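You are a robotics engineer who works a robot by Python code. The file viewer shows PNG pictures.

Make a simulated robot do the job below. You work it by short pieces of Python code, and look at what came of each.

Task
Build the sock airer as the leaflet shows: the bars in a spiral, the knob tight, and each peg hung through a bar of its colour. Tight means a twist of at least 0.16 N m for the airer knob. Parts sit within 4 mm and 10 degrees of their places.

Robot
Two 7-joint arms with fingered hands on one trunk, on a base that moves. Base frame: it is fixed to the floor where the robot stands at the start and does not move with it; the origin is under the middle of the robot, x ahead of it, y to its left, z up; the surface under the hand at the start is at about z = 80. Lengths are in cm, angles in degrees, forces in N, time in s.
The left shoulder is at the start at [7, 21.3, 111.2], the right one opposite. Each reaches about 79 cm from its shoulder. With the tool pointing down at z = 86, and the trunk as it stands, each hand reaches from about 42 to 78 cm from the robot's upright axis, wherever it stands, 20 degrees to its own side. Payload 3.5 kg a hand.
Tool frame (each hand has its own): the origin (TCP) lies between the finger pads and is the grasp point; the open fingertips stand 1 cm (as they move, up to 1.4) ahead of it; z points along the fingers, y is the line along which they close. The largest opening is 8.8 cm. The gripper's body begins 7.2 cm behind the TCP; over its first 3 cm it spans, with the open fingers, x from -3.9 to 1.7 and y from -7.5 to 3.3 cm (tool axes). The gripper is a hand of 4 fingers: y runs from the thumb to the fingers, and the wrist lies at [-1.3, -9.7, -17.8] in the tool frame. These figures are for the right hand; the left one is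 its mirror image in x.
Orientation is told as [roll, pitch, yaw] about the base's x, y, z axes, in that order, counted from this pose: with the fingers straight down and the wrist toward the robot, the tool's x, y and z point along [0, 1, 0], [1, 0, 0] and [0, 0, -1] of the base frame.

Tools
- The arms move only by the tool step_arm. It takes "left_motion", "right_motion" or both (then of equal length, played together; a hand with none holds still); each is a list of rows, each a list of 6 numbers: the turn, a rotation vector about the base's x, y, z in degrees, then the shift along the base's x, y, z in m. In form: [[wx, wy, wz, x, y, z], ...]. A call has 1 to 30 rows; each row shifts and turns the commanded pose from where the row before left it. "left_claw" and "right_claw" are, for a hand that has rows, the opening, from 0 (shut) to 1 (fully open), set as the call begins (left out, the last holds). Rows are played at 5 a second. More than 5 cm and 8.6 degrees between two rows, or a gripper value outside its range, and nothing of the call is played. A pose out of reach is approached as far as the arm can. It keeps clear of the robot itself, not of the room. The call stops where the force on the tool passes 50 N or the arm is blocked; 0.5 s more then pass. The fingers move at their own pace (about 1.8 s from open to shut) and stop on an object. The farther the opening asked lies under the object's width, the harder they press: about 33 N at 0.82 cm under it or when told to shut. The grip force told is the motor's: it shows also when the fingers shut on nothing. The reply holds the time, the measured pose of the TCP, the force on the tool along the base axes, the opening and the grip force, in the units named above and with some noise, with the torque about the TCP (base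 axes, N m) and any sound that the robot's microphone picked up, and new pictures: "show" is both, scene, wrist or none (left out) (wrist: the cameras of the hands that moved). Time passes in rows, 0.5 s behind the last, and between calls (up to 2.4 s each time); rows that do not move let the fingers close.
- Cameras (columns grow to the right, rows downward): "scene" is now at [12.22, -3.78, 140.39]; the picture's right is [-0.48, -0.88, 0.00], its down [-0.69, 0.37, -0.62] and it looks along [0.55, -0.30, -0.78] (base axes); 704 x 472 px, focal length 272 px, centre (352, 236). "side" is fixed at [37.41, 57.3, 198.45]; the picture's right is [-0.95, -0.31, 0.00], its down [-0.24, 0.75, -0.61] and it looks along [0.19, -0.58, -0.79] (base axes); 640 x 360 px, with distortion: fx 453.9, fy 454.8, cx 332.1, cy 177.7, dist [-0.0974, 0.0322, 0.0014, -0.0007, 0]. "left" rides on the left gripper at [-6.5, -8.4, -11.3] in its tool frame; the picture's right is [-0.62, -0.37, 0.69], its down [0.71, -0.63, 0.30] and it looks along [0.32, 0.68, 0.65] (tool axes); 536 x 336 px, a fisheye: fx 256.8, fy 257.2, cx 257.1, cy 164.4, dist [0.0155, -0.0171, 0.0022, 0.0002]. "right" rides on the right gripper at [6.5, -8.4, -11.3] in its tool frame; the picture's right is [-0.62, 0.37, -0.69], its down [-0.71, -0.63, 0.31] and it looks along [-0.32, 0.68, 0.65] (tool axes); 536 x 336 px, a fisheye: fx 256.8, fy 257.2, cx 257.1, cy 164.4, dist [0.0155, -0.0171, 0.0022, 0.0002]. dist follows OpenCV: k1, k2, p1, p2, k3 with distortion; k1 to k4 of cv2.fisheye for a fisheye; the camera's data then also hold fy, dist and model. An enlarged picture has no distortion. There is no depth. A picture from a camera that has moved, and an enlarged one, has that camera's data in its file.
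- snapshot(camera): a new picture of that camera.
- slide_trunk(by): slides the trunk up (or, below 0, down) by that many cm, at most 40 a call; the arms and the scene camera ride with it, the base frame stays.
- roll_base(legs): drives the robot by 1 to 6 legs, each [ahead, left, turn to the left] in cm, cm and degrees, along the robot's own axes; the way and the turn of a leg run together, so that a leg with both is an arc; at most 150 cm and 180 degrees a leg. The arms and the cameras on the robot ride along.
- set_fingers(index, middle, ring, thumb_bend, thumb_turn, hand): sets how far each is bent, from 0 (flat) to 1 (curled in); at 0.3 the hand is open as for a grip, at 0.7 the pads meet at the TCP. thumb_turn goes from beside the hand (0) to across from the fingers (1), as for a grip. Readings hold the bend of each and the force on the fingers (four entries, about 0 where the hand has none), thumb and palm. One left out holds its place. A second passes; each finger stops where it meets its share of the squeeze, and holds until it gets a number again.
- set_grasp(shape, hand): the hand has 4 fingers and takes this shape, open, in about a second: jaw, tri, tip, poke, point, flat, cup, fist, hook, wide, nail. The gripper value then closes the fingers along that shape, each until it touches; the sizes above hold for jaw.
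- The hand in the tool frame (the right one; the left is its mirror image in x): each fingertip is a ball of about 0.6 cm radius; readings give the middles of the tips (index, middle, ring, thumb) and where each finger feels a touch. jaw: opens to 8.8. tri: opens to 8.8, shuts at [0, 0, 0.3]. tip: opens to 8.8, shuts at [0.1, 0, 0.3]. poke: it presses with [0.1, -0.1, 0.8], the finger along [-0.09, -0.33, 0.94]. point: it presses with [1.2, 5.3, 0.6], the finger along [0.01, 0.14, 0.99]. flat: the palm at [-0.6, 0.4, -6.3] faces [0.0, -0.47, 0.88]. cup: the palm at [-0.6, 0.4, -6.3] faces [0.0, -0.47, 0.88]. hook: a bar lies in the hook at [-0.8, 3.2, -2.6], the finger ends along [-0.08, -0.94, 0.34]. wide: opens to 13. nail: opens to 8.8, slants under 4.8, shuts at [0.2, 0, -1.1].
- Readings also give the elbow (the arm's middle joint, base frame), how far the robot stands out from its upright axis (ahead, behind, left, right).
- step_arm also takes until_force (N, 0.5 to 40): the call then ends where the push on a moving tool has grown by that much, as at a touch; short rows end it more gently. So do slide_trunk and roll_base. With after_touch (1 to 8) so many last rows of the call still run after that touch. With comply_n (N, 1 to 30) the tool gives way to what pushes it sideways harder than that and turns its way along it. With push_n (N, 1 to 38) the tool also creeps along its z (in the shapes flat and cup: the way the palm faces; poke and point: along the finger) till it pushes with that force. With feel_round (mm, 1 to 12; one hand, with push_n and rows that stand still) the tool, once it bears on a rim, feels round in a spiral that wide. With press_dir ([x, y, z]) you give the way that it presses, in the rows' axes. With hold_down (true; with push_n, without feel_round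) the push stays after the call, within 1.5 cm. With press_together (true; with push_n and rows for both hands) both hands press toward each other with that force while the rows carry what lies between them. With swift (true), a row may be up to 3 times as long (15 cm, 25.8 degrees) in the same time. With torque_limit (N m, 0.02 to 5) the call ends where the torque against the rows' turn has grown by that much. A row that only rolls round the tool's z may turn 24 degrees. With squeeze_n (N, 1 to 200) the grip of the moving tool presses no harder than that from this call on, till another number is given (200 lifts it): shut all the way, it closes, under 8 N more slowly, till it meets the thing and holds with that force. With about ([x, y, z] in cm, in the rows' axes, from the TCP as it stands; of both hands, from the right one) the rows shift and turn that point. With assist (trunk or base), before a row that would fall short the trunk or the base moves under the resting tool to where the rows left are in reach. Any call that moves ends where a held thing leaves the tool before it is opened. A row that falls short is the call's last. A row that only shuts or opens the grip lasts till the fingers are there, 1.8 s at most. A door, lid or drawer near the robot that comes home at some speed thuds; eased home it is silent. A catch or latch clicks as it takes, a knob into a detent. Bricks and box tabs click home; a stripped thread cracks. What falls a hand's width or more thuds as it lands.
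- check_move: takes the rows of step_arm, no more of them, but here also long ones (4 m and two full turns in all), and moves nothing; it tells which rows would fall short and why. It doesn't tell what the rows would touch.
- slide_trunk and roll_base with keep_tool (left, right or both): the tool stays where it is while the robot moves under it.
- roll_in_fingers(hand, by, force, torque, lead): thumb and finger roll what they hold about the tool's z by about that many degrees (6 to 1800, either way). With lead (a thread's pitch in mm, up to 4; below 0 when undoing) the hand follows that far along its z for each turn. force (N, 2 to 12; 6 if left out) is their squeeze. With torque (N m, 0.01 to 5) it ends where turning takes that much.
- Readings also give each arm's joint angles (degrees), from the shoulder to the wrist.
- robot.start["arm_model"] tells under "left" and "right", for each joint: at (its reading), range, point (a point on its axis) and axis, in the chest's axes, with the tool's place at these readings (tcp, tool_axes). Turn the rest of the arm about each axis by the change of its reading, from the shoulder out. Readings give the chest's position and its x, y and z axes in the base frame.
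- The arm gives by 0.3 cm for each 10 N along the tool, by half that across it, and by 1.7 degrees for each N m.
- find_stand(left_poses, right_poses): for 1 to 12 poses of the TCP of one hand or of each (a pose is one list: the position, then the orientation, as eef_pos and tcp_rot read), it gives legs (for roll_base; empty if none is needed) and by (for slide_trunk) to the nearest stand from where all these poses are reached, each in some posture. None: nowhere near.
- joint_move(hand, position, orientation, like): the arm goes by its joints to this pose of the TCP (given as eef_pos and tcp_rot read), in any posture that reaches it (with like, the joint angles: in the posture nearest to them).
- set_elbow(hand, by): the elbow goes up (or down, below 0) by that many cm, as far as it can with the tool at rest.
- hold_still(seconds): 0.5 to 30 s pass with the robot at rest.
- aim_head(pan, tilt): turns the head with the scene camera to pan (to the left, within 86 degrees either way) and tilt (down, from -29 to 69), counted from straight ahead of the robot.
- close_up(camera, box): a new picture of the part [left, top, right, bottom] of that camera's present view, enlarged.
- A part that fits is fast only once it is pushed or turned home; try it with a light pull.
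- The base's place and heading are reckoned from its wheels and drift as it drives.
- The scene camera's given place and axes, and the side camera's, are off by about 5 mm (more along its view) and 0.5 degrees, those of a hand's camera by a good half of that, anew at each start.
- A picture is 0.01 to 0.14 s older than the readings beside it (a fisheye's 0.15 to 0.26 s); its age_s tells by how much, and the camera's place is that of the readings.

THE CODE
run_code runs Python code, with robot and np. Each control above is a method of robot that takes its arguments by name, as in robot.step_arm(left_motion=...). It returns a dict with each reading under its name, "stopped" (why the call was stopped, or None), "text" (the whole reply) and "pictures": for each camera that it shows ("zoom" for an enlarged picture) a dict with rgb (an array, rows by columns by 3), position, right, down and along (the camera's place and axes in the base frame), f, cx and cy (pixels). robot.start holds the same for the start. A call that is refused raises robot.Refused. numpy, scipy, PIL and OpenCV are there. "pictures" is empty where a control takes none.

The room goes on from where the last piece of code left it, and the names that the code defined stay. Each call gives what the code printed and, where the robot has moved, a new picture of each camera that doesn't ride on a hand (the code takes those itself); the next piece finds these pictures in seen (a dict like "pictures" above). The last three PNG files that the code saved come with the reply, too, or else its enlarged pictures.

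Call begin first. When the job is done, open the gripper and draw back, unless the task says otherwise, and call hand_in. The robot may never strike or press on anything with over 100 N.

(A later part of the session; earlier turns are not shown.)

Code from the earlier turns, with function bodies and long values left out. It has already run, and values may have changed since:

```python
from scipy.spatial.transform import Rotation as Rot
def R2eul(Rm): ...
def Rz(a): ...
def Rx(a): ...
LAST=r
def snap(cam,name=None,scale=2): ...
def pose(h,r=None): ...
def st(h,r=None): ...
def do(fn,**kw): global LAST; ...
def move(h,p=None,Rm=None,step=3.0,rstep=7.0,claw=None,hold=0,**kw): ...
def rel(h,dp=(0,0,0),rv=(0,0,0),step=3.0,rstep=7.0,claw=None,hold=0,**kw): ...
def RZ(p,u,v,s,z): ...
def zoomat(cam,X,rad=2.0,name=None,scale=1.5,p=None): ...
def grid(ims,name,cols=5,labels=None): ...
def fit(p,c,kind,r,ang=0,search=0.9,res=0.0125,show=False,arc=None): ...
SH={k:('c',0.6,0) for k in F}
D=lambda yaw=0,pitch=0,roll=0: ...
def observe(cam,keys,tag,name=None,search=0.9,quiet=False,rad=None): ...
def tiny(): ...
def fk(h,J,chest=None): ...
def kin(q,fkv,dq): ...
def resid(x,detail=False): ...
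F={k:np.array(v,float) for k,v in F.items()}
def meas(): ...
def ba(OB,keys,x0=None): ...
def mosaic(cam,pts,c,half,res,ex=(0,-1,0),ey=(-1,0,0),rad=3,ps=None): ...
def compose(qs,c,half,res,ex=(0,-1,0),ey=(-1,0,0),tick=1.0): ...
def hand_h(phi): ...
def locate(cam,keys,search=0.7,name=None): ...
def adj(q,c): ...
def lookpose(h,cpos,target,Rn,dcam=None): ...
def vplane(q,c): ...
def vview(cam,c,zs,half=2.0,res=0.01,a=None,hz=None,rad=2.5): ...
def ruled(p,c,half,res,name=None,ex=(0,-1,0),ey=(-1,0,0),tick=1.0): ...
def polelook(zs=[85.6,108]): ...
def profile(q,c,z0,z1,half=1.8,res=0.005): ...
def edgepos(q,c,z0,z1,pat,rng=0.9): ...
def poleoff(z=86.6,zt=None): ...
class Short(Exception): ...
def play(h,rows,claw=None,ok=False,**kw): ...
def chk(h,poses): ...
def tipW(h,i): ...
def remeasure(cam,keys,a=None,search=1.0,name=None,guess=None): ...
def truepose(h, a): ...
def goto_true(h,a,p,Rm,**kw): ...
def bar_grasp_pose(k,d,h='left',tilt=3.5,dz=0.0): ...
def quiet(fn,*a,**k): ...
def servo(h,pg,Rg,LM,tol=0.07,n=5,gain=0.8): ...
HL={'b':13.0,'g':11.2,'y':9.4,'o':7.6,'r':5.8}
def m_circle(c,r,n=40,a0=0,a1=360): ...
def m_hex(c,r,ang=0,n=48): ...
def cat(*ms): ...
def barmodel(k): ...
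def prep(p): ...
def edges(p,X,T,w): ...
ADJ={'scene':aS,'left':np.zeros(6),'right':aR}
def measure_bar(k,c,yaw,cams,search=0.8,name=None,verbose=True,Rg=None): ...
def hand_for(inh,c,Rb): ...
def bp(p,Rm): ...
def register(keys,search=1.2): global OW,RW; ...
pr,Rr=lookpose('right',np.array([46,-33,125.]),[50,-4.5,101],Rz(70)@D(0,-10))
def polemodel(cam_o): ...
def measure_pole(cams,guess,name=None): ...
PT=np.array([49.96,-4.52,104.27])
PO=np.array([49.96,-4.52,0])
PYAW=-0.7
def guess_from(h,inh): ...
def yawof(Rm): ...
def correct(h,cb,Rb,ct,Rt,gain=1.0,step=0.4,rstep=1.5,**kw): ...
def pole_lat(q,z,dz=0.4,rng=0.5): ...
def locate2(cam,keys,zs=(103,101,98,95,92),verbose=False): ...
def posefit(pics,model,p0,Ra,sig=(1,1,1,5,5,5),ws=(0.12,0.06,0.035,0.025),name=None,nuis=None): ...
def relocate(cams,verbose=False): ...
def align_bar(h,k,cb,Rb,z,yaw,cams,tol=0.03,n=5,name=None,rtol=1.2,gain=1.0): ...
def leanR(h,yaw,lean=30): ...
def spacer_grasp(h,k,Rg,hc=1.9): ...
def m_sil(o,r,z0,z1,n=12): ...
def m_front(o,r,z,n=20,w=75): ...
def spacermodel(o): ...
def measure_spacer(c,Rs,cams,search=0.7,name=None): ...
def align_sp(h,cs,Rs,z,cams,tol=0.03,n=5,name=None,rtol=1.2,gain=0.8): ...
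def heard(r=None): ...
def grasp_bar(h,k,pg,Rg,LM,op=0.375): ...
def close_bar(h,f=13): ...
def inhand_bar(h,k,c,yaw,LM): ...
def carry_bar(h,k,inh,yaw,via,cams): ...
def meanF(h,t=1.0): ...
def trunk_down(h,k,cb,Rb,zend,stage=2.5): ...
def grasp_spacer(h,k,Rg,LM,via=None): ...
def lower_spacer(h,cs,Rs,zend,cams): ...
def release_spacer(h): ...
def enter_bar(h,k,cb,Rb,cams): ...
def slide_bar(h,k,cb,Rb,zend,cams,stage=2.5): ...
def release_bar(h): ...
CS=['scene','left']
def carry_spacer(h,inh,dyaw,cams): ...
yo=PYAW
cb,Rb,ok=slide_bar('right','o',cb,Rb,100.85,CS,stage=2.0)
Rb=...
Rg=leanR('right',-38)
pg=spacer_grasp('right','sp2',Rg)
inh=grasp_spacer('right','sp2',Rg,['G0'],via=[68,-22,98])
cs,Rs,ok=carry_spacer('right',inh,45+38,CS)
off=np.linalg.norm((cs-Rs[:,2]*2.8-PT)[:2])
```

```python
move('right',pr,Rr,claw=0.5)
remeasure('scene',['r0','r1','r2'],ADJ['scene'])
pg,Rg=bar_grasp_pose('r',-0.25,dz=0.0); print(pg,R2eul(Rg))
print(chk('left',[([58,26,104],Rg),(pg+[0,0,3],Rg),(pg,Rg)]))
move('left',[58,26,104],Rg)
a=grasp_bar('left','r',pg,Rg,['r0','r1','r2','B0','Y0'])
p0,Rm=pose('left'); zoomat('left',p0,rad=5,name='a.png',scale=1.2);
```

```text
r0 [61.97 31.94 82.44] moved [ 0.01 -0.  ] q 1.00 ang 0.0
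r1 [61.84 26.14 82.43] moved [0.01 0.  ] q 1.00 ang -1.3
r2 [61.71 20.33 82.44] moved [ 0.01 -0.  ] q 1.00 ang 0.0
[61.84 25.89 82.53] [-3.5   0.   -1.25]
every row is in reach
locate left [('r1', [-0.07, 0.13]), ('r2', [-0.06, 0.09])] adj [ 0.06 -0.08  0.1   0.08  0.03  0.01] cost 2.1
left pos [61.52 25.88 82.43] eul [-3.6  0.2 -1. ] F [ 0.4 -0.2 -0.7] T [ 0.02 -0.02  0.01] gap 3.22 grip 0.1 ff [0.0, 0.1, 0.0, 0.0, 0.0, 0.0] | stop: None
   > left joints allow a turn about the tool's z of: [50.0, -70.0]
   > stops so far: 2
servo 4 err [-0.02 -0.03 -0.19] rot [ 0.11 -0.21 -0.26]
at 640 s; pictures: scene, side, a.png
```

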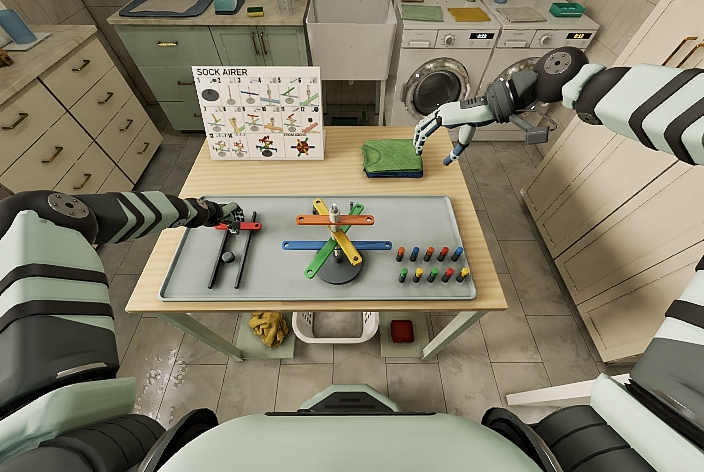

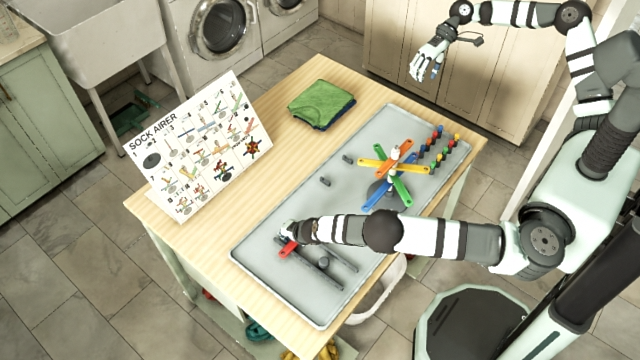

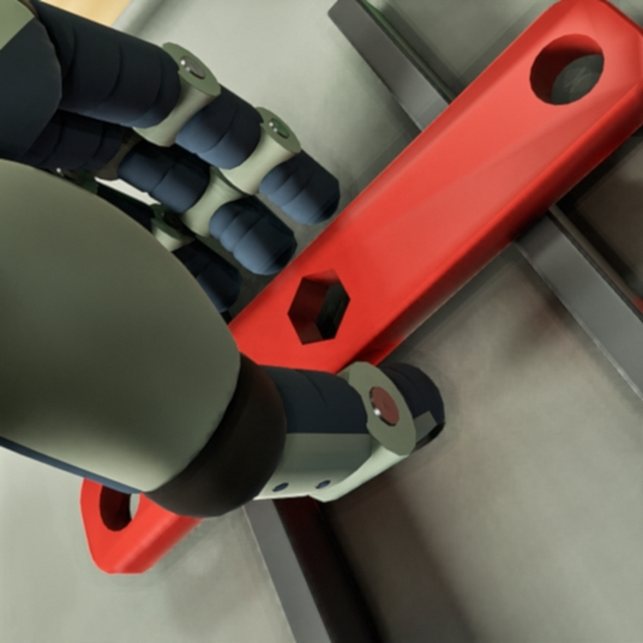

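```python
for i in range(3):
    do('hold_still',seconds=0.5); ADJ['left']=np.zeros(6); c,Rb=measure_bar('r',F['r1'],-1.2,['left']); p0,Rm=pose('left'); e=(c+[0,0,0.1])[2]-p0[2]; print('dz needed',e)
    if abs(e)<0.1: break
    rel('left',(0,0,e*0.8),step=0.2,hold=1)
close_bar('left',f=11)
rel('left',(0,0,2.5),step=0.5,hold=3); st('left')
ADJ['left']=np.zeros(6); c,Rb=measure_bar('r',F['r1']+[0,0,2.5],2,['left'],search=0.9); pT,RT=pose('left'); inh=(RT.T@(c-pT),RT.T@Rb); print(inh[0])
tiny()
```

```text
bar r [61.76 26.17 82.39] eul [-0.  -1.4 -1.2] [(0, 'l'), (1, 'l'), (-1, 'l')] l47/48 l23/40 l39/40 sd [-0. -0.  0.]
dz needed -0.14709055145132766
bar r [61.76 26.15 82.56] eul [-0.1 -1.6 -1.2] [(0, 'l'), (1, 'l'), (-1, 'l')] l48/48 l23/40 l38/40 sd [-0. -0.  0.]
dz needed 0.24711659790389717
bar r [61.79 26.12 82.52] eul [ 0.  -1.6 -1.2] [(0, 'l'), (1, 'l'), (-1, 'l')] l48/48 l22/40 l39/40 sd [-0. -0.  0.]
dz needed -0.015085832844334846
left pos [61.55 26.05 82.65] eul [-3.7  0.2 -1. ] F [-0.1  0.6 -0.4] T [-0.01  0.01  0.  ] gap 1.86 grip 5.9 ff [3.1, 1.3, 1.3, 0.0, 5.6, 0.0] | stop: None
   > left joints allow a turn about the tool's z of: [50.0, -70.0]
   > stops so far: 2
[[-0.48, 1.24, 0.34], [1.15, 1.13, 0.26], [2.32, 1.08, -0.01], [0.08, -1.17, 0.32]]
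[[-0.32, 1.17, 0.28], [1.07, 1.23, 0.31], [2.31, 1.2, 0.01], [0.07, -1.13, 0.19]] [5.7, 2.8, 1.5, 0.0, 10.4, 0.0]
left pos [61.52 26.06 85.24] eul [-3.7  0.2 -1. ] F [-0.9  0.1  0.2] T [0.01 0.01 0.02] gap 1.86 grip 11.0 ff [5.7, 2.9, 1.6, 0.0, 10.4, 0.0] | stop: None
   > left joints allow a turn about the tool's z of: [60.0, -80.0]
   > stops so far: 2
bar r [61.69 26.26 85.04] eul [-0.1 -1.5 -0.3] [(0, 'l'), (1, 'l'), (-1, 'l')] l30/48 l38/40 l37/40 sd [-0. -0.  0.]
[0.22 0.17 0.18]
at 647 s; pictures: scene, side, t.png
```

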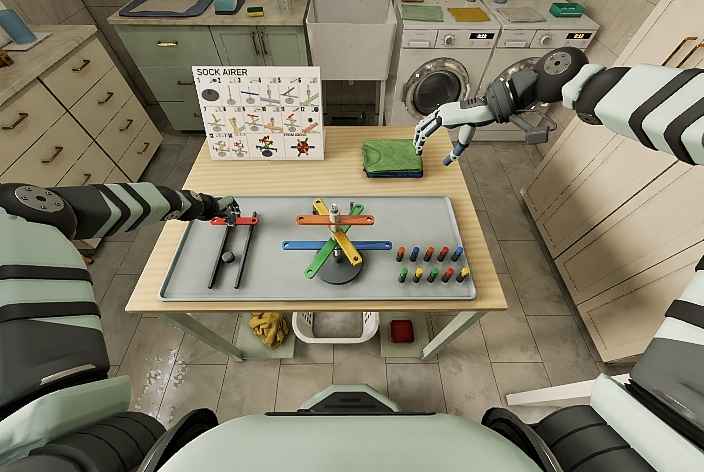

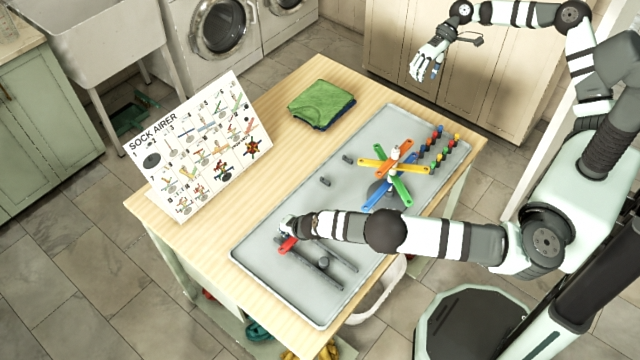

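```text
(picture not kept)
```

```python
move('left',*hand_for(inh,[58,24,100],Rz(0)),step=2)
do('slide_trunk',by=7,keep_tool='right'); do('hold_still',seconds=0.5)
CS=['scene','right']; LMK=['O0','O2','B0','B2','G0','G2','Y0','Y2']; ZS=()
relocate(CS,True); c,_=measure_pole(CS,PT.copy(),'b.png'); print(PT)
yr=-120+PYAW
print(chk('left',[hand_for(inh,[55,14,110],Rz(-50)),hand_for(inh,PO+[0,0,109.5],Rz(yr)),hand_for(inh,PO+[0,0,104.3],Rz(yr))]))
cb,Rb=carry_bar('left','r',inh,yr,[([55,14,110],-50)],CS); print(LAST['left_joint angles'])
```

```text
scene ['O0', 'O2', 'B0', 'B2', 'G0', 'G2', 'Y0', 'Y2'] [] [ 0.03 -0.07 -0.01 -0.03 -0.01 -0.  ] cost 3.2
right ['O0', 'O2', 'B2', 'G0', 'G2', 'Y0', 'Y2'] [] [ 0.04 -0.07 -0.02  0.05 -0.01 -0.12] cost 4.8
pole [ 49.96  -4.54 104.31] [ 0.06 -0.11 -0.01] s49/88 r60/88 [-0.   -0.02  0.03 -0.    0.   -0.  ]
[ 49.96  -4.52 104.27]
every row is in reach
left pos [ 49.99  -4.23 107.79] eul [  -3.8    1.6 -121.3] F [-0.5  0.2  0.5] T [-0.    0.01  0.  ] gap 1.74 grip 10.8 ff [6.3, 3.0, 1.3, 0.0, 11.5, 0.1] | stop: None
   > left joints allow a turn about the tool's z of: [100.0, -160.0]
   > stops so far: 2
bar r [ 50.19  -4.55 107.75] eul [   0.4    2.1 -121.7] [(0, 's'), (-1, 's'), (1, 'r'), (-1, 'r')] s79/128 s71/128 r43/60 r40/40 sd [ 0.01 -0.   -0.04 -0.   -0.02  0.01]
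[120.2, 6.4, 28.6, 72.5, -12.2, -66.2, -95.6]
at 661 s; pictures: scene, side, b.png, a.png
```

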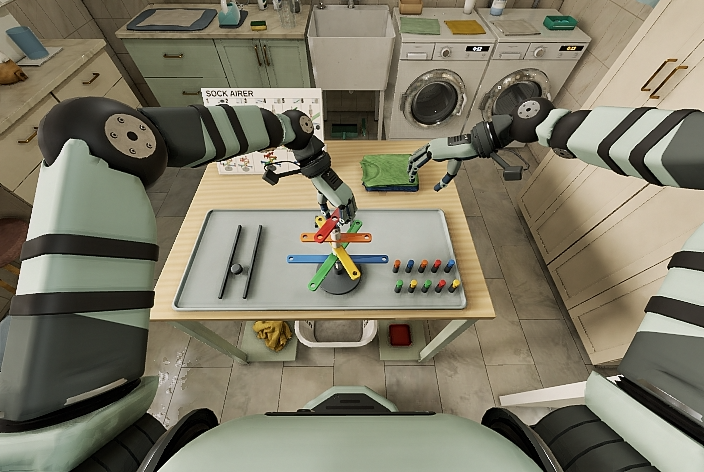

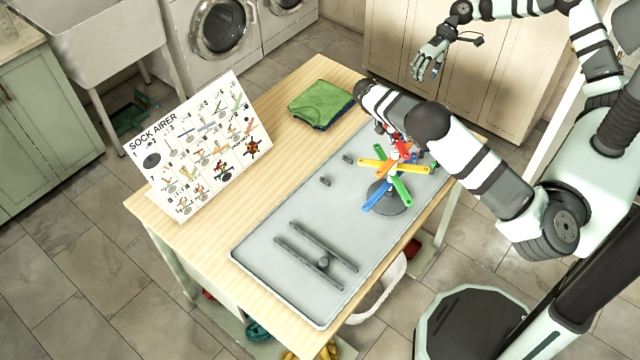

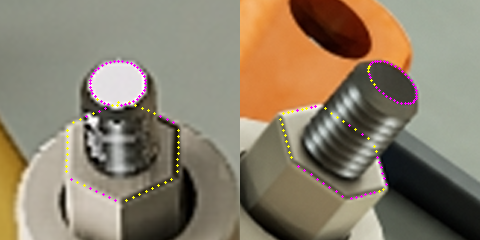

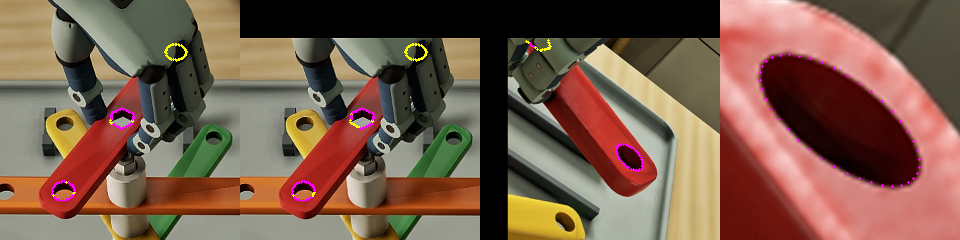

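```python
PT=np.array([49.96,-4.53,104.27])
cb,Rb,ok=align_bar('left','r',cb,Rb,106.7,yr,CS,tol=0.12,n=3,rtol=2); print(ok)
if ok: cb,Rb,ok=align_bar('left','r',cb,Rb,105.3,yr,CS,tol=0.03,n=7,name='a.png',gain=0.75,rtol=1.5); print(ok)
if ok: cb,Rb,ok=enter_bar('left','r',cb,Rb,CS); print(ok)
zoomat('left',cb,rad=2.5,name='b.png',scale=0.8);
```

```text
bar r [ 49.98  -4.59 106.59] eul [   0.1    0.2 -120.6] [(0, 's'), (-1, 's'), (1, 'r'), (-1, 'r')] s60/128 s61/128 r43/64 r40/40 sd [ 0.  0. -0. -0. -0.  0.]
aligned [-0.02  0.05] [-0.16  0.22 -0.05]
True
bar r [ 49.98  -4.5  105.26] eul [   0.4    0.5 -119.2] [(0, 's'), (-1, 's'), (1, 'r'), (-1, 'r')] s68/128 s70/128 r36/65 r40/52 sd [ 0.01  0.01 -0.03 -0.   -0.03  0.  ]
bar r [ 49.92  -4.49 105.37] eul [   0.2   -0.1 -120.5] [(0, 's'), (-1, 's'), (1, 'r'), (-1, 'r')] s69/128 s72/128 r38/61 r40/56 sd [ 0.01 -0.   -0.04 -0.   -0.04  0.01]
bar r [ 49.98  -4.59 105.35] eul [  -0.7    0.  -120.6] [(0, 's'), (-1, 's'), (1, 'r'), (-1, 'r')] s72/128 s69/128 r39/66 r41/50 sd [ 0.02  0.06 -0.14 -0.   -0.08  0.02]
bar r [ 49.97  -4.42 105.17] eul [  -0.2    0.1 -120.5] [(0, 's'), (-1, 's'), (1, 'r'), (-1, 'r')] s68/128 s67/128 r38/65 r40/41 sd [ 0.01  0.02 -0.04 -0.   -0.03  0.01]
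bar r [ 49.91  -4.52 105.35] eul [  -0.2    0.  -120.5] [(0, 's'), (-1, 's'), (1, 'r'), (-1, 'r')] s70/128 s68/128 r39/62 r43/54 sd [ 0.01 -0.   -0.06 -0.   -0.04  0.01]
bar r [ 50.02  -4.5  105.27] eul [  -0.1    0.1 -120.5] [(0, 's'), (-1, 's'), (1, 'r'), (-1, 'r')] s75/128 s74/128 r39/65 r40/40 sd [ 0.01  0.01 -0.04 -0.   -0.04  0.01]
bar r [ 49.94  -4.5  105.3 ] eul [  -0.1    0.1 -120.5] [(0, 's'), (-1, 's'), (1, 'r'), (-1, 'r')] s70/128 s68/128 r39/63 r41/54 sd [ 0.01 -0.01 -0.05 -0.   -0.03  0.01]
False
at 670 s; pictures: scene, side, a.png, b.png
```

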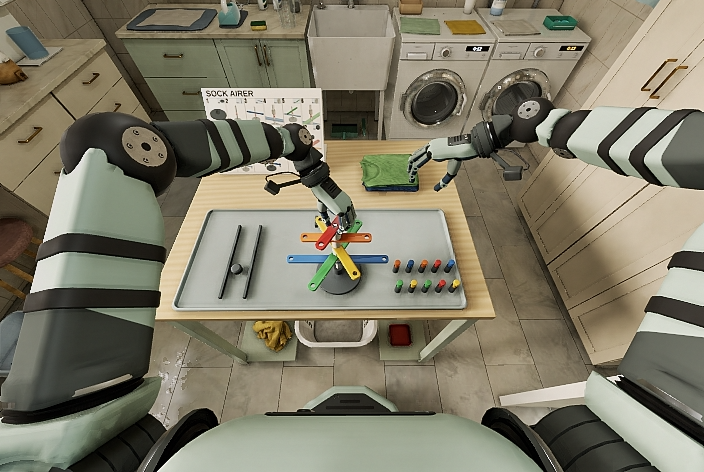

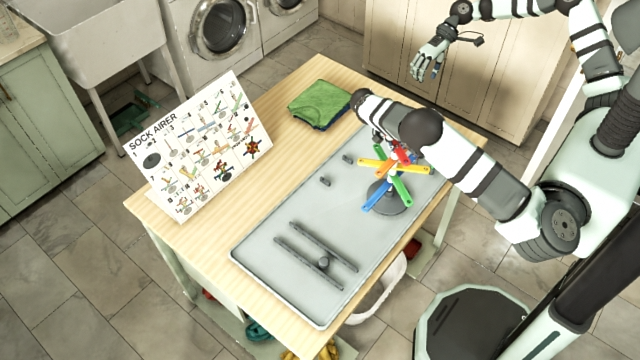

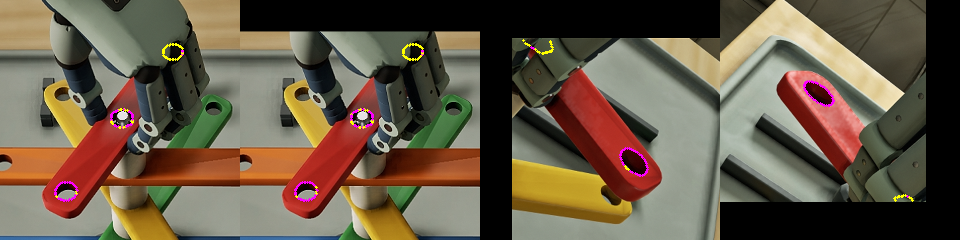

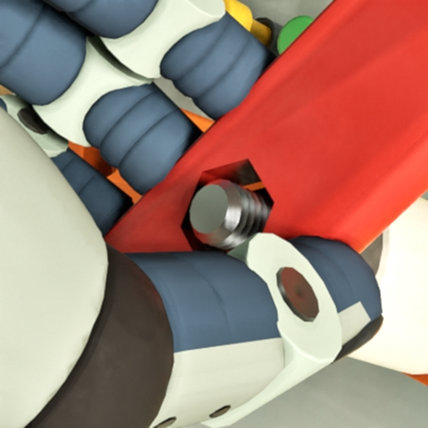

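```python
rel('left',(0.01,-0.015,0),hold=1)
cb,Rb,ok=enter_bar('left','r',cb,Rb,CS); print(ok); tiny()
```

```text
left pos [ 49.6   -4.36 104.86] eul [  -4.3   -1.  -121.5] F [-1.1  0.7  0. ] T [ 0.04 -0.01 -0.03] gap 1.77 grip 11.3 ff [6.2, 2.7, 1.6, 0.0, 11.9, 0.0] | stop: None
   > left joints allow a turn about the tool's z of: [110.0, -170.0]
   > stops so far: 2
bar r [ 49.96  -4.56 104.78] eul [  -0.1   -0.2 -120.6] [(0, 's'), (-1, 's'), (1, 'r'), (-1, 'r')] s62/128 s68/128 r40/66 r40/51 sd [ 0.01 -0.01 -0.05 -0.   -0.04  0.01]
True
at 673 s; pictures: scene, side, t.png
```

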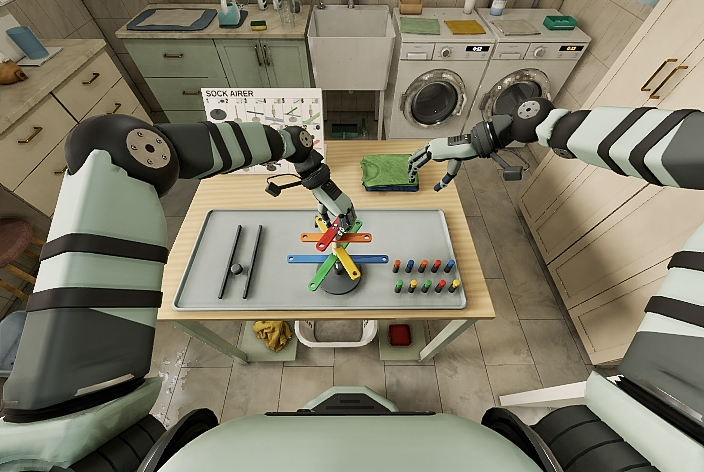

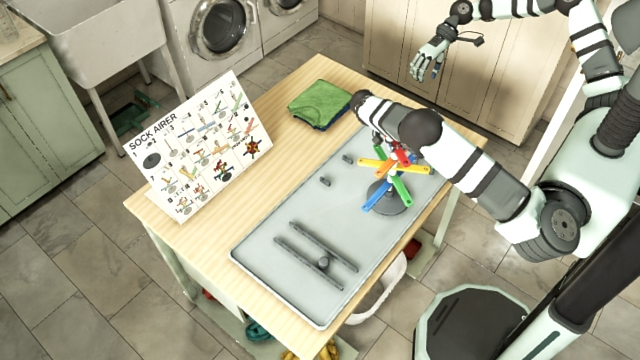

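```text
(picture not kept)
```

```python
rel('left',(0,0,-0.55),step=0.08,until_force=2); st('left')
rel('left',claw=0.42,hold=5); rel('left',(0,0,4.5),step=0.7,until_force=3)
for p,Rm in [([54,8,110],D(-60)),([54,24,104],D(-10))]: move('left',p,Rm,step=2.5,rstep=7)
do('hold_still',seconds=0.5); relocate(CS)
c,Rb=measure_bar('r',np.r_[PT[:2],104.3],-120.5,CS,search=0.5)
for s,n in((1,'0'),(-1,'2')): F['R'+n]=c+Rb@[0,s*HL['r'],0]; SH['R'+n]=('c',0.6,0)
zoomat('scene',[50,-4.5,98],rad=11,name='a.png',scale=1.2); zoomat('right',[50,-4.5,104],rad=3,name='b.png',scale=1)
move('left',[52,28,92],D(0),hold=3)
ims=[]
for cam in('left','scene'):
    q=zoomat(cam,[51.1,26.3,81.8],rad=2.5); ex,d=vplane(q,[51.1,26.3,0]); ims+=[ruled(q,[51.1,26.3,82.4],2.4,0.012)]
grid(ims,'c.png'); print(snap('left')['position'],snap('scene')['position'])
```

```text
left pos [ 49.67  -4.38 104.31] eul [  -4.3   -1.  -121.5] F [-0.   0.6  1.6] T [ 0.   -0.03  0.03] gap 1.77 grip 11.3 ff [5.5, 1.7, 1.9, 0.1, 11.8, 0.0] | stop: stopped in row 7 (left hand): the force on the tool changed by as much as was asked; the commanded pose now lies on the row's line, as far along as the tool got
   > left joints allow a turn about the tool's z of: [110.0, -170.0]
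   > stops so far: 2
   > stopped in row 7 (left hand): the force on the tool changed by as much as was asked; the commanded pose now lies on the row's line, as far along as the tool got
bar r [ 49.96  -4.56 104.24] eul [  -0.     1.1 -121.6] [(1, 's'), (-1, 's'), (0, 'r'), (1, 'r'), (-1, 'r')] s85/128 s81/128 r54/77 r55/65 r41/53 sd [ 0.    0.01  0.01  0.   -0.   -0.  ]
[ 43.58  21.35 102.86] [ 12.    -7.62 156.08]
at 687 s; pictures: scene, side, a.png, b.png, c.png
```

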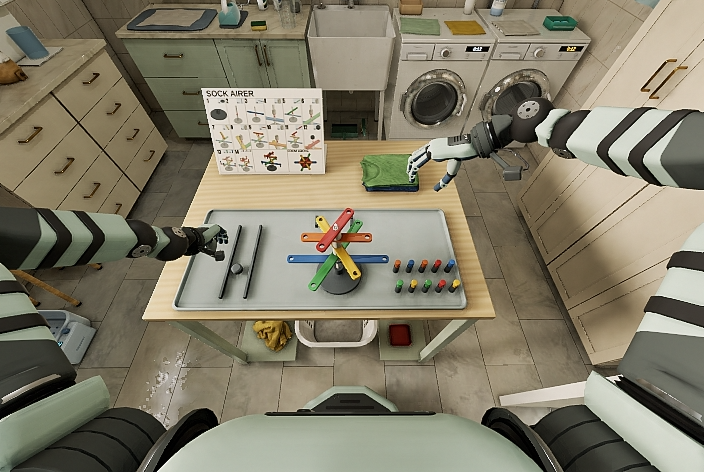

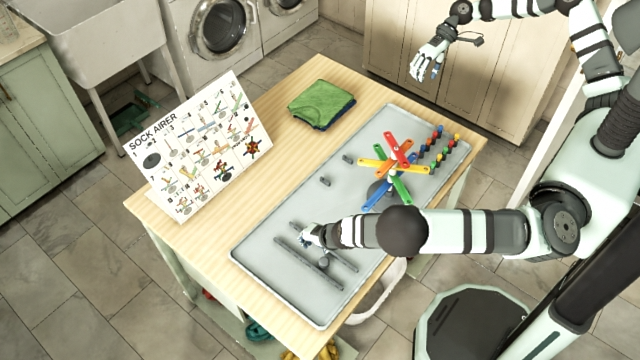

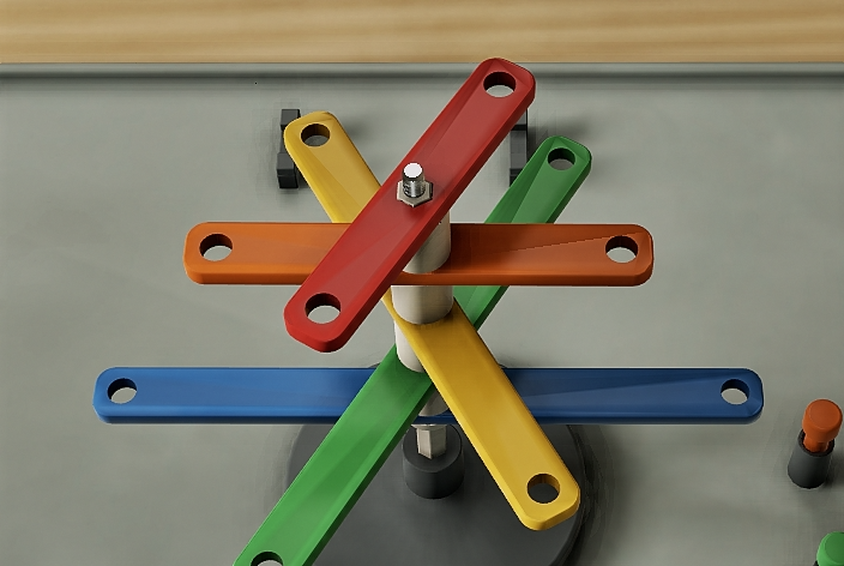

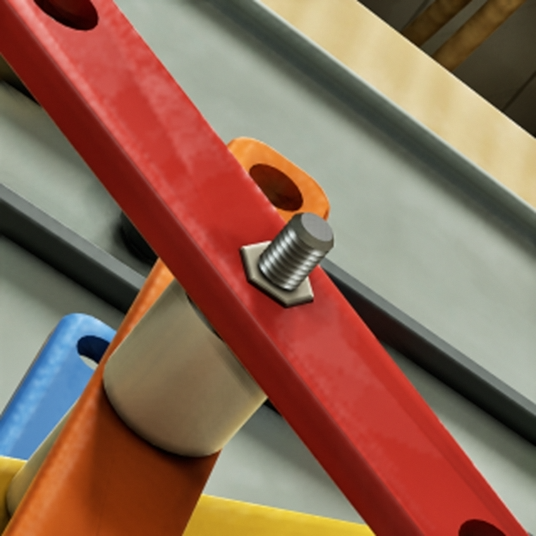

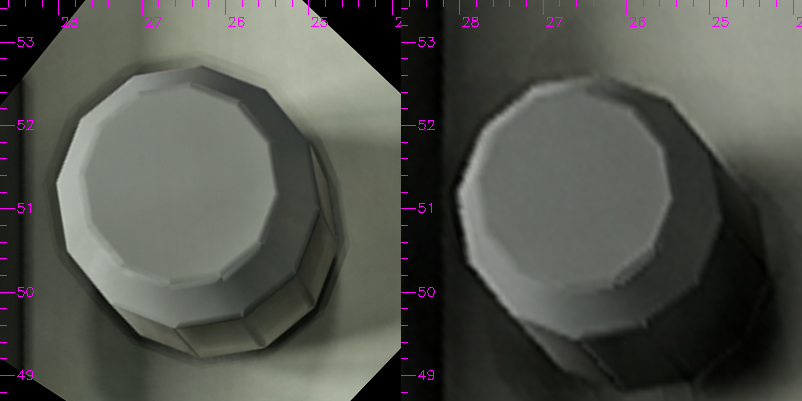

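```python
for s in ('tip','tri'):
    do('set_grasp',shape=s,hand='left'); print(s,LAST['left_fingertips'])
    rel('left',claw=0.36,hold=6); print(s,LAST['left_finger_gap'],LAST['left_fingertips'])
    snap('left','a.png' if s=='tip' else 'b.png',1.2)
```

```text
tip [[-0.06, 4.92, 0.22], [0.83, -0.38, -3.83], [2.1, -0.64, -4.31], [0.01, -4.97, 0.2]]
tip 3.08 [[0.01, 2.13, 0.26], [0.73, -0.32, -4.02], [2.11, -0.64, -4.73], [-0.02, -2.23, 0.39]]
tri [[-0.54, 4.43, 0.4], [0.79, 4.52, 0.45], [2.11, -0.64, -4.73], [0.0, -4.79, 0.3]]
tri 3.09 [[-0.72, 2.05, 0.33], [0.82, 2.11, 0.25], [2.11, -0.64, -4.73], [0.05, -2.3, 0.26]]
at 695 s; pictures: scene, side, a.png, b.png
```

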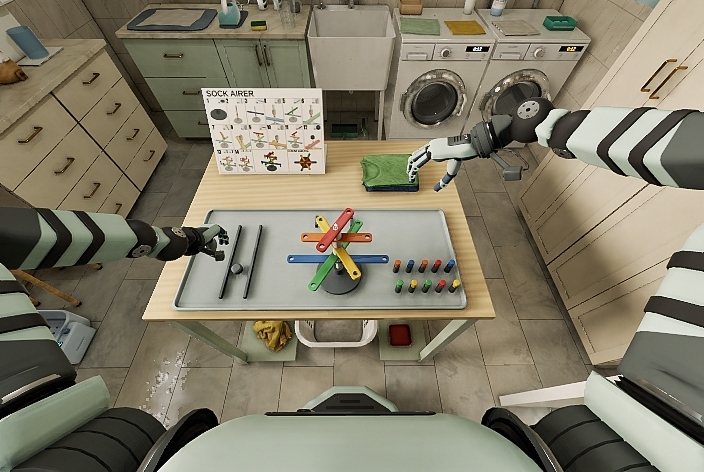

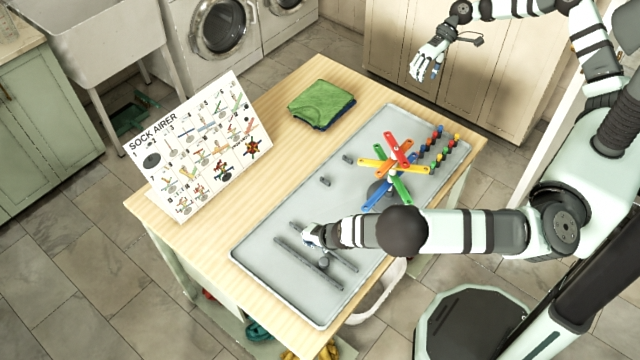

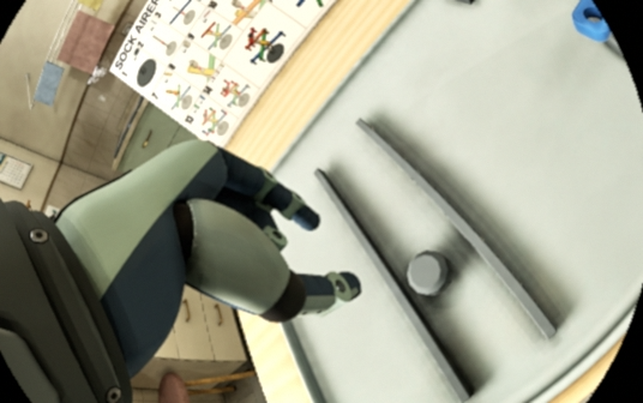

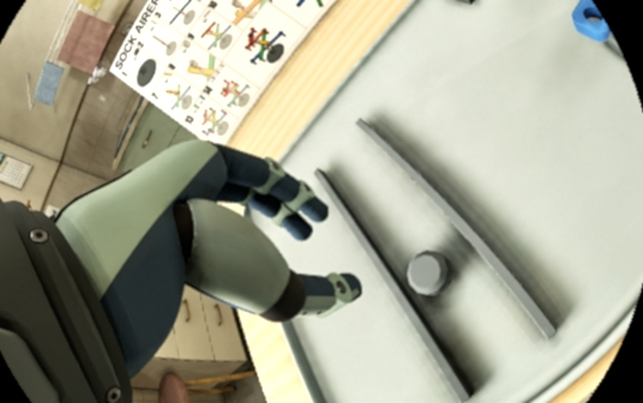

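```python
def m_poly(Rr,z,n=12,m=3,sel=None):
    Pm=[];Tm=[]
    for i in range(n):
        a=2*np.pi*i/n; b=2*np.pi*(i+1)/n; A=Rr*np.array([np.cos(a),np.sin(a),0]); B=Rr*np.array([np.cos(b),np.sin(b),0]); nn=(A+B)/np.linalg.norm(A+B)
        if sel is not None and not sel(nn): continue
        for s in np.linspace(.25,.75,m): Pm.append(A+(B-A)*s+[0,0,z]); Tm.append((B-A)/np.linalg.norm(B-A))
    return np.array(Pm),np.array(Tm)
KD=[1.2,1.6,0.4,2.0]
def mk_knob(KD,Rk,c):
    def f(pics_cache={}): pass
    def model(o):
        key=tuple(np.round(o/20).astype(int))
        if key not in model.c:
            h=o[:2]/np.linalg.norm(o[:2]); model.c[key]=h
        h=model.c[key]
        return cat(m_poly(KD[0],0),m_poly(KD[1],-KD[2]),m_poly(KD[1],-KD[3],sel=lambda nn:nn[:2]@h>0.1))
    model.c={}; return model
def knobmodel(o,KD=KD):
    k=int(np.round((np.degrees(np.arctan2(o[1],o[0]))-15)/30)); 
    B=m_poly(KD[1],-KD[3]); idx=np.concatenate([np.arange(3)+3*((k+j)%12) for j in(-2,-1,0,1,2)])
    return cat(m_poly(KD[0],0),m_poly(KD[1],-KD[2]),(B[0][idx],B[1][idx]))
ADJ['scene']=quiet(locate,'scene',LMK); ADJ['left']=locate('left',['B0','G2','Y0','O0'])
K0=np.array([51.25,26.55,82.4]); pics=[adj(zoomat(c,K0-[0,0,0.8],rad=2.6),ADJ[c]) for c in('left','scene')]
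for kd in ([1.2,1.6,0.4,2.0],[1.2,1.6,0.4,1.9],[1.2,1.6,0.4,1.8],[1.2,1.6,0.35,1.9],[1.2,1.6,0.45,2.0]):
    c,Rk,inl,nu=posefit(pics,lambda o:knobmodel(o,kd),K0,Rz(-7),sig=(1,1,1,.1,.1,10),ws=(0.15,0.1,0.06,0.035,0.025),nuis={'left':(.1,.1,.1)}); print(kd,c,yawof(Rk),inl)
c,Rk,inl,nu=posefit(pics,knobmodel,K0,Rz(-7),sig=(1,1,1,.1,.1,10),ws=(0.15,0.1,0.06,0.035,0.025),nuis={'left':(.1,.1,.1)},name='a.png')
```

```text
locate left [] adj [0. 0. 0. 0. 0. 0.] cost 0.0
[1.2, 1.6, 0.4, 2.0] [51.33 26.69 82.29] -6.063548604891355 l56/87 s46/87
[1.2, 1.6, 0.4, 1.9] [51.33 26.69 82.3 ] -6.190125300775086 l62/87 s44/87
[1.2, 1.6, 0.4, 1.8] [51.24 26.62 82.47] -6.048572759495845 l63/87 s50/87
[1.2, 1.6, 0.35, 1.9] [51.35 26.71 82.21] -6.542657223368218 l61/87 s46/87
[1.2, 1.6, 0.45, 2.0] [51.28 26.64 82.43] -6.052762287358906 l61/87 s44/87
at 695 s; pictures: a.png
```

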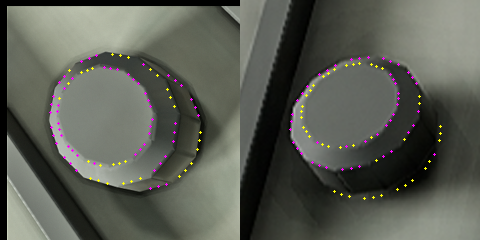

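```python
Rg=D(9); pg=np.array([51.25,26.62,81.85])
move('left',pg+[0,0,3.5],Rg,claw=0.5,step=1.5,hold=3); st('left')
def knob_in_cam(h,guess,Rk):
    q=zoomat(h,guess-[0,0,0.8],rad=2.6); return posefit([q],knobmodel,guess,Rk,sig=(1,1,.1,.1,.1,10),ws=(0.25,0.15,0.1,0.06,0.035),nuis={h:(.001,.001,.001)})
KD[3]=1.85
c,Rk,inl,_=knob_in_cam('left',np.array([51.25,26.62,82.35]),Rz(-6)); print(c,inl)
p0,_=pose('left'); rel('left',np.r_[(c-p0)[:2],pg[2]-p0[2]],step=0.4,until_force=3,hold=2); st('left')
rel('left',claw=0,hold=8,squeeze_n=6); st('left'); print(LAST.get('left_touch'),LAST['left_fingertips'])
p0,Rm=pose('left'); zoomat('left',p0,rad=4,name='a.png',scale=1);
```

```text
left pos [51.13 26.95 85.26] eul [-0.2  0.1  9. ] F [-0.6 -0.1  0.8] T [ 0.01 -0.01  0.02] gap 4.19 grip 0.2 ff [0.1, 0.0, 0.0, 0.1, 0.0, 0.0] | stop: None
   > left joints allow a turn about the tool's z of: [120.0, -100.0]
   > stops so far: 2
[51.3  26.66 82.45] l57/87
left pos [51.55 26.36 81.86] eul [-0.2  0.1  9. ] F [-0.2 -0.2 -0.2] T [ 0.   -0.01  0.01] gap 4.19 grip 0.1 ff [0.0, 0.0, 0.0, 0.0, 0.0, 0.1] | stop: None
   > left joints allow a turn about the tool's z of: [100.0, -90.0]
   > stops so far: 2
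left pos [51.54 26.39 81.86] eul [-0.1  0.1  9. ] F [-0.1  0.3 -0.6] T [0.01 0.01 0.02] gap 2.43 grip 6.4 ff [2.2, 3.9, 0.0, 0.1, 6.1, 0.0] | stop: None
   > left joints allow a turn about the tool's z of: [100.0, -90.0]
   > stops so far: 2
[[-0.36, 1.43, 0.3], [0.66, 1.53, 0.36], None, [-0.03, -1.4, 0.28]] [[-0.78, 1.67, 0.32], [0.68, 1.8, 0.25], [2.11, -0.49, -5.5], [-0.17, -1.83, 0.34]]
at 701 s; pictures: scene, side, a.png
```

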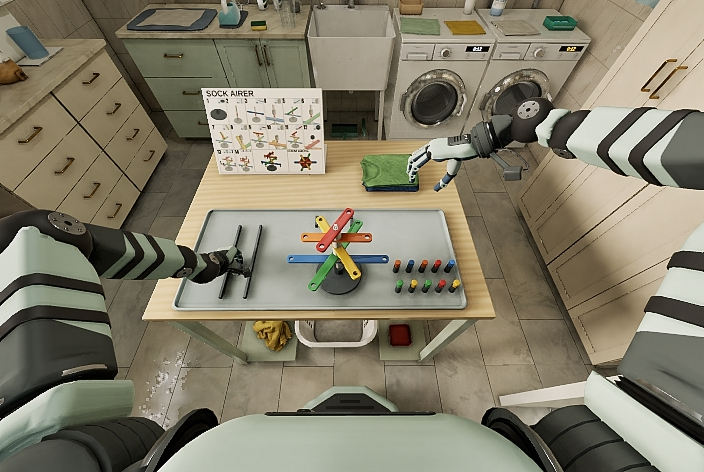

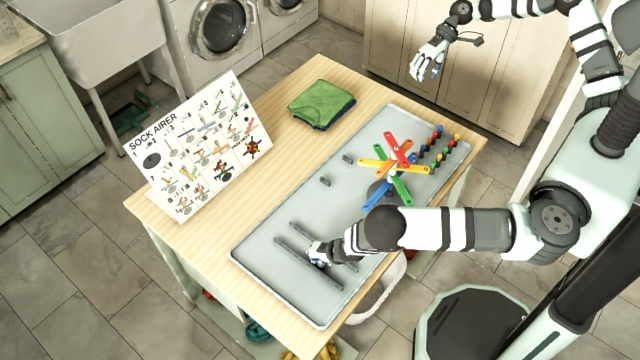

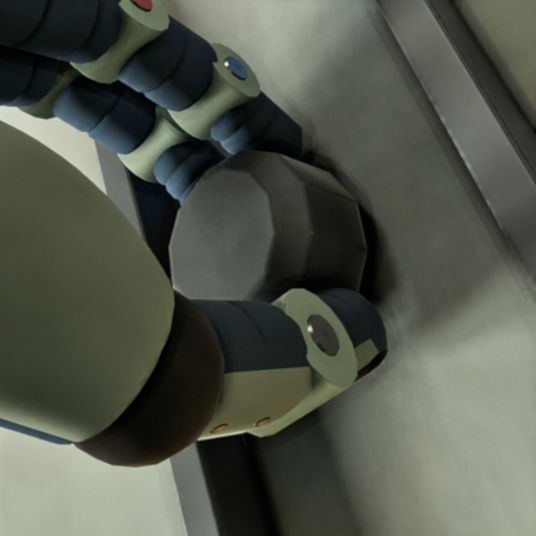

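```python
rel('left',claw=0,hold=2,squeeze_n=10)
rel('left',(0,0,3),step=0.7); rel('left',(0,-4,26),step=3)
pr2,Rr2=lookpose('right',np.array([47,-34,112.]),[50,-4.5,102],Rz(80)@D(0,-30)); print(pr2,chk('right',[(pr2,Rr2)]))
move('right',pr2,Rr2)
move('left',PO+[0,0,111],D(-20),step=2.5); move('left',PO+[0,0,108.3],D(-20),step=1,hold=3); st('left'); print(LAST.get('left_touch'))
LMK=['O0','O2','B0','B2','G0','G2','Y0','Y2','R0','R2']
relocate(CS,True)
def sideviews(cams,z=106.5,half=(2.4,2.8),name='a.png',c=None,res=0.008):
    c=PT if c is None else c; ims=[]
    for cam in cams:
        X=np.r_[c[:2],z]; q=adj(zoomat(cam,X,rad=max(half)),ADJ[cam]); ex,d=vplane(q,X); im=ruled(q,X,half,res,None,ex=ex,ey=(0,0,-1)); im[::6,int(round(half[0]/res))]=(255,0,255); ims.append(im)
    grid(ims,name)
sideviews(CS,z=107)
```

```text
[ 54.84 -21.33 107.69] every row is in reach
left pos [ 49.89  -4.6  108.44] eul [  0.4   0.  -20.1] F [ 0.2 -0.2 -0.2] T [-0.02 -0.01  0.03] gap 2.29 grip 9.9 ff [3.7, 6.5, 0.1, 0.1, 9.7, 0.0] | stop: None
   > left joints allow a turn about the tool's z of: [210.0, -70.0]
   > stops so far: 2
[[-0.5, 1.4, 0.19], [0.68, 1.51, 0.27], None, [0.05, -1.42, 0.24]]
scene ['O0', 'O2', 'B0', 'B2', 'G0', 'G2', 'Y0', 'Y2', 'R0', 'R2'] [] [ 0.01 -0.08  0.01 -0.03  0.   -0.  ] cost 3.7
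right ['O2', 'B2', 'G0', 'G2', 'Y0', 'Y2', 'R0', 'R2'] [] [ 0.1  -0.07 -0.06 -0.06 -0.03 -0.27] cost 8.0
at 712 s; pictures: scene, side, a.png
```

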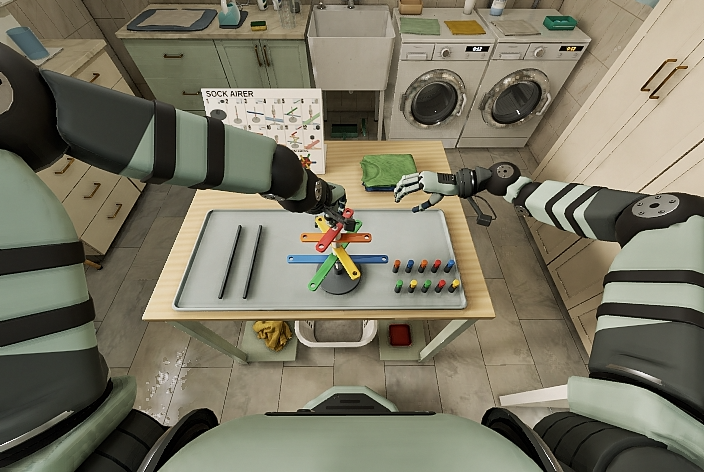

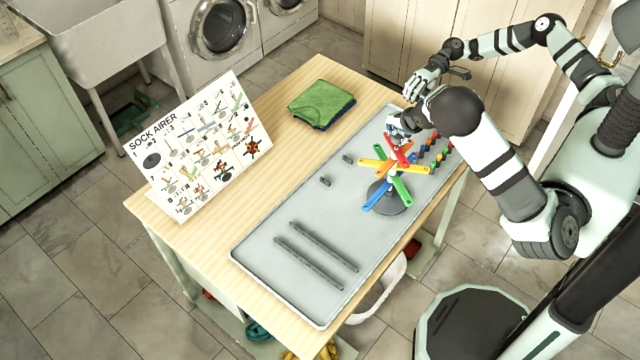

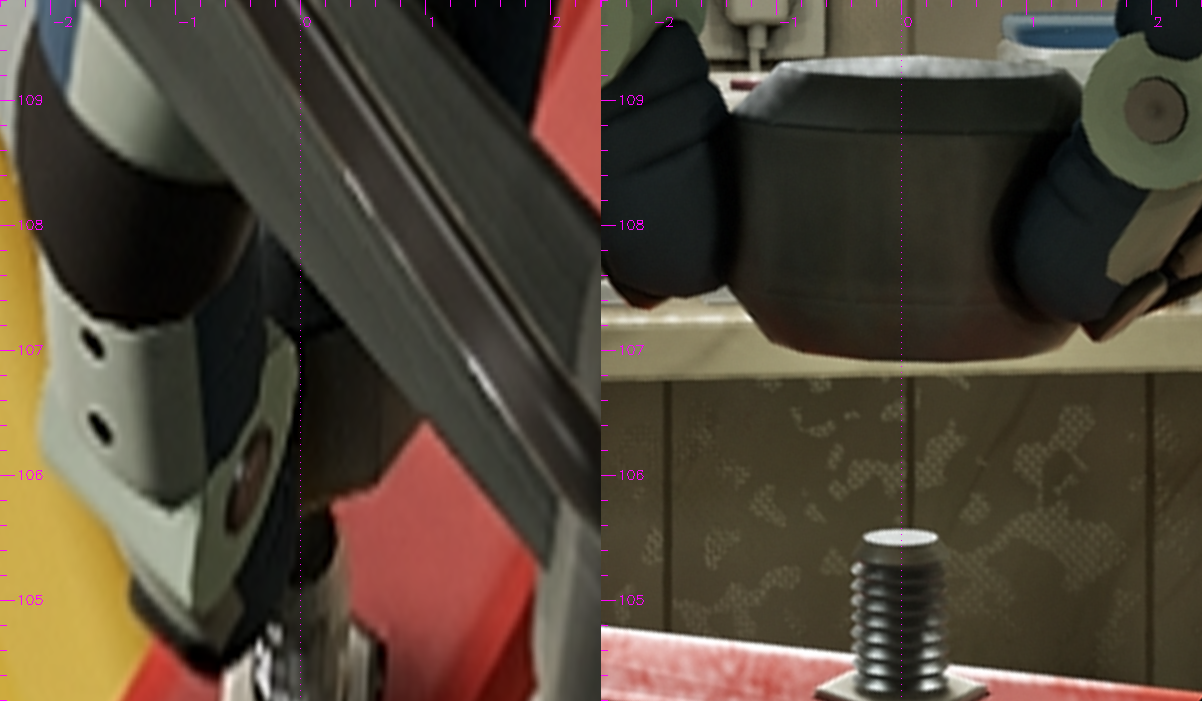

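```python
def knobmodel(o):
    k=int(np.round((np.degrees(np.arctan2(o[1],o[0]))-15)/30)); el=np.degrees(np.arctan2(o[2],np.hypot(o[0],o[1])))
    def front(Rr,z,js):
        B=m_poly(Rr,z); idx=np.concatenate([np.arange(3)+3*((k+j)%12) for j in js]); return B[0][idx],B[1][idx]
    return cat(m_poly(1.2,0),front(1.6,-0.42,range(-3,4)),front(1.6,-1.78,range(-2,3)),front(1.2,-2.2,range(-2,3)))
def measure_knob(c,Rk,cams,name=None,ws=(0.25,0.15,0.1,0.06,0.035,0.025)):
    pics=[adj(zoomat(cam,c-[0,0,1.1],rad=2.6),ADJ[cam]) for cam in cams]
    c,Rk,inl,nu=posefit(pics,knobmodel,c,Rk,sig=(1,1,1,4,4,10),ws=ws,name=name)
    print('knob',c,'bottom off',(c-Rk[:,2]*2.2-PT)[:2],'tilt',np.degrees(np.cross([0,0,1],Rk[:,2]))[:2].round(1),'yaw %.1f'%yawof(Rk),inl); return c,Rk
CK=['left','right']; relocate(CK,True)
ck,Rk=measure_knob(np.array([50.1,-4.5,109.25]),Rz(-35),CK,'a.png')
sideviews(CK,z=107,name='b.png',half=(2.4,4),res=0.012)
```

```text
left ['O0', 'O2', 'B2', 'G0', 'Y2', 'R0', 'R2'] [] [ 0.1  -0.05  0.09  0.03  0.04 -0.02] cost 2.9
right ['O2', 'B2', 'G0', 'G2', 'Y0', 'Y2', 'R0', 'R2'] [] [ 0.1  -0.07 -0.06 -0.06 -0.03 -0.27] cost 8.0
knob [ 50.16  -4.26 109.19] bottom off [0.16 0.25] tilt [-0.5  1.1] yaw -25.5 l38/87 r57/87
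at 712 s; pictures: a.png, b.png
```

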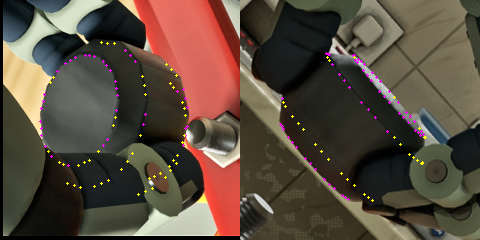

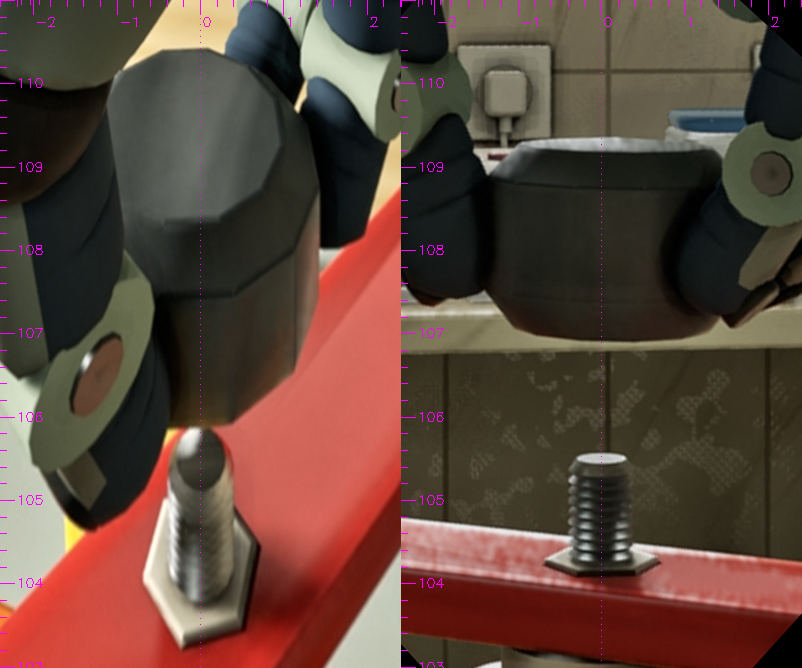

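```python
def align_knob(ck,Rk,zb,tol=0.05,n=5):
    ct=np.r_[PT[:2],zb]
    for i in range(n+1):
        cbm=ck-Rk[:,2]*2.2; e=ct-cbm; er=np.degrees(np.cross(Rk[:,2],[0,0,1]))
        if np.linalg.norm(e[:2])<tol and abs(e[2])<0.15 and np.abs(er).max()<1.5: print('aligned',e,er); return ck,Rk,True
        if i==n: break
        Rt=Rot.from_rotvec(np.radians(er)).as_matrix()@Rk if np.abs(er).max()>1.0 else Rk
        g,Rg=correct('left',cbm,Rk,ct,Rt,gain=0.8 if np.linalg.norm(e)<0.2 else 1,step=0.3,rstep=1.0,hold=3)
        relocate(CK); ck,Rk=measure_knob(g+Rg[:,2]*2.2,Rg,CK,'a.png',ws=(0.2,0.12,0.06,0.035,0.025))
    return ck,Rk,False
ck,Rk,ok=align_knob(ck,Rk,105.8); print(ok)
sideviews(CK,z=106.5,name='b.png',half=(2.4,3.2),res=0.01)
```

```text
knob [ 49.94  -4.5  108.05] bottom off [-0.02  0.03] tilt [0.1 0. ] yaw -24.5 l34/87 r53/87
aligned [ 0.02 -0.03 -0.05] [-0.07 -0.05  0.  ]
True
at 714 s; pictures: scene, side, a.png, b.png
```

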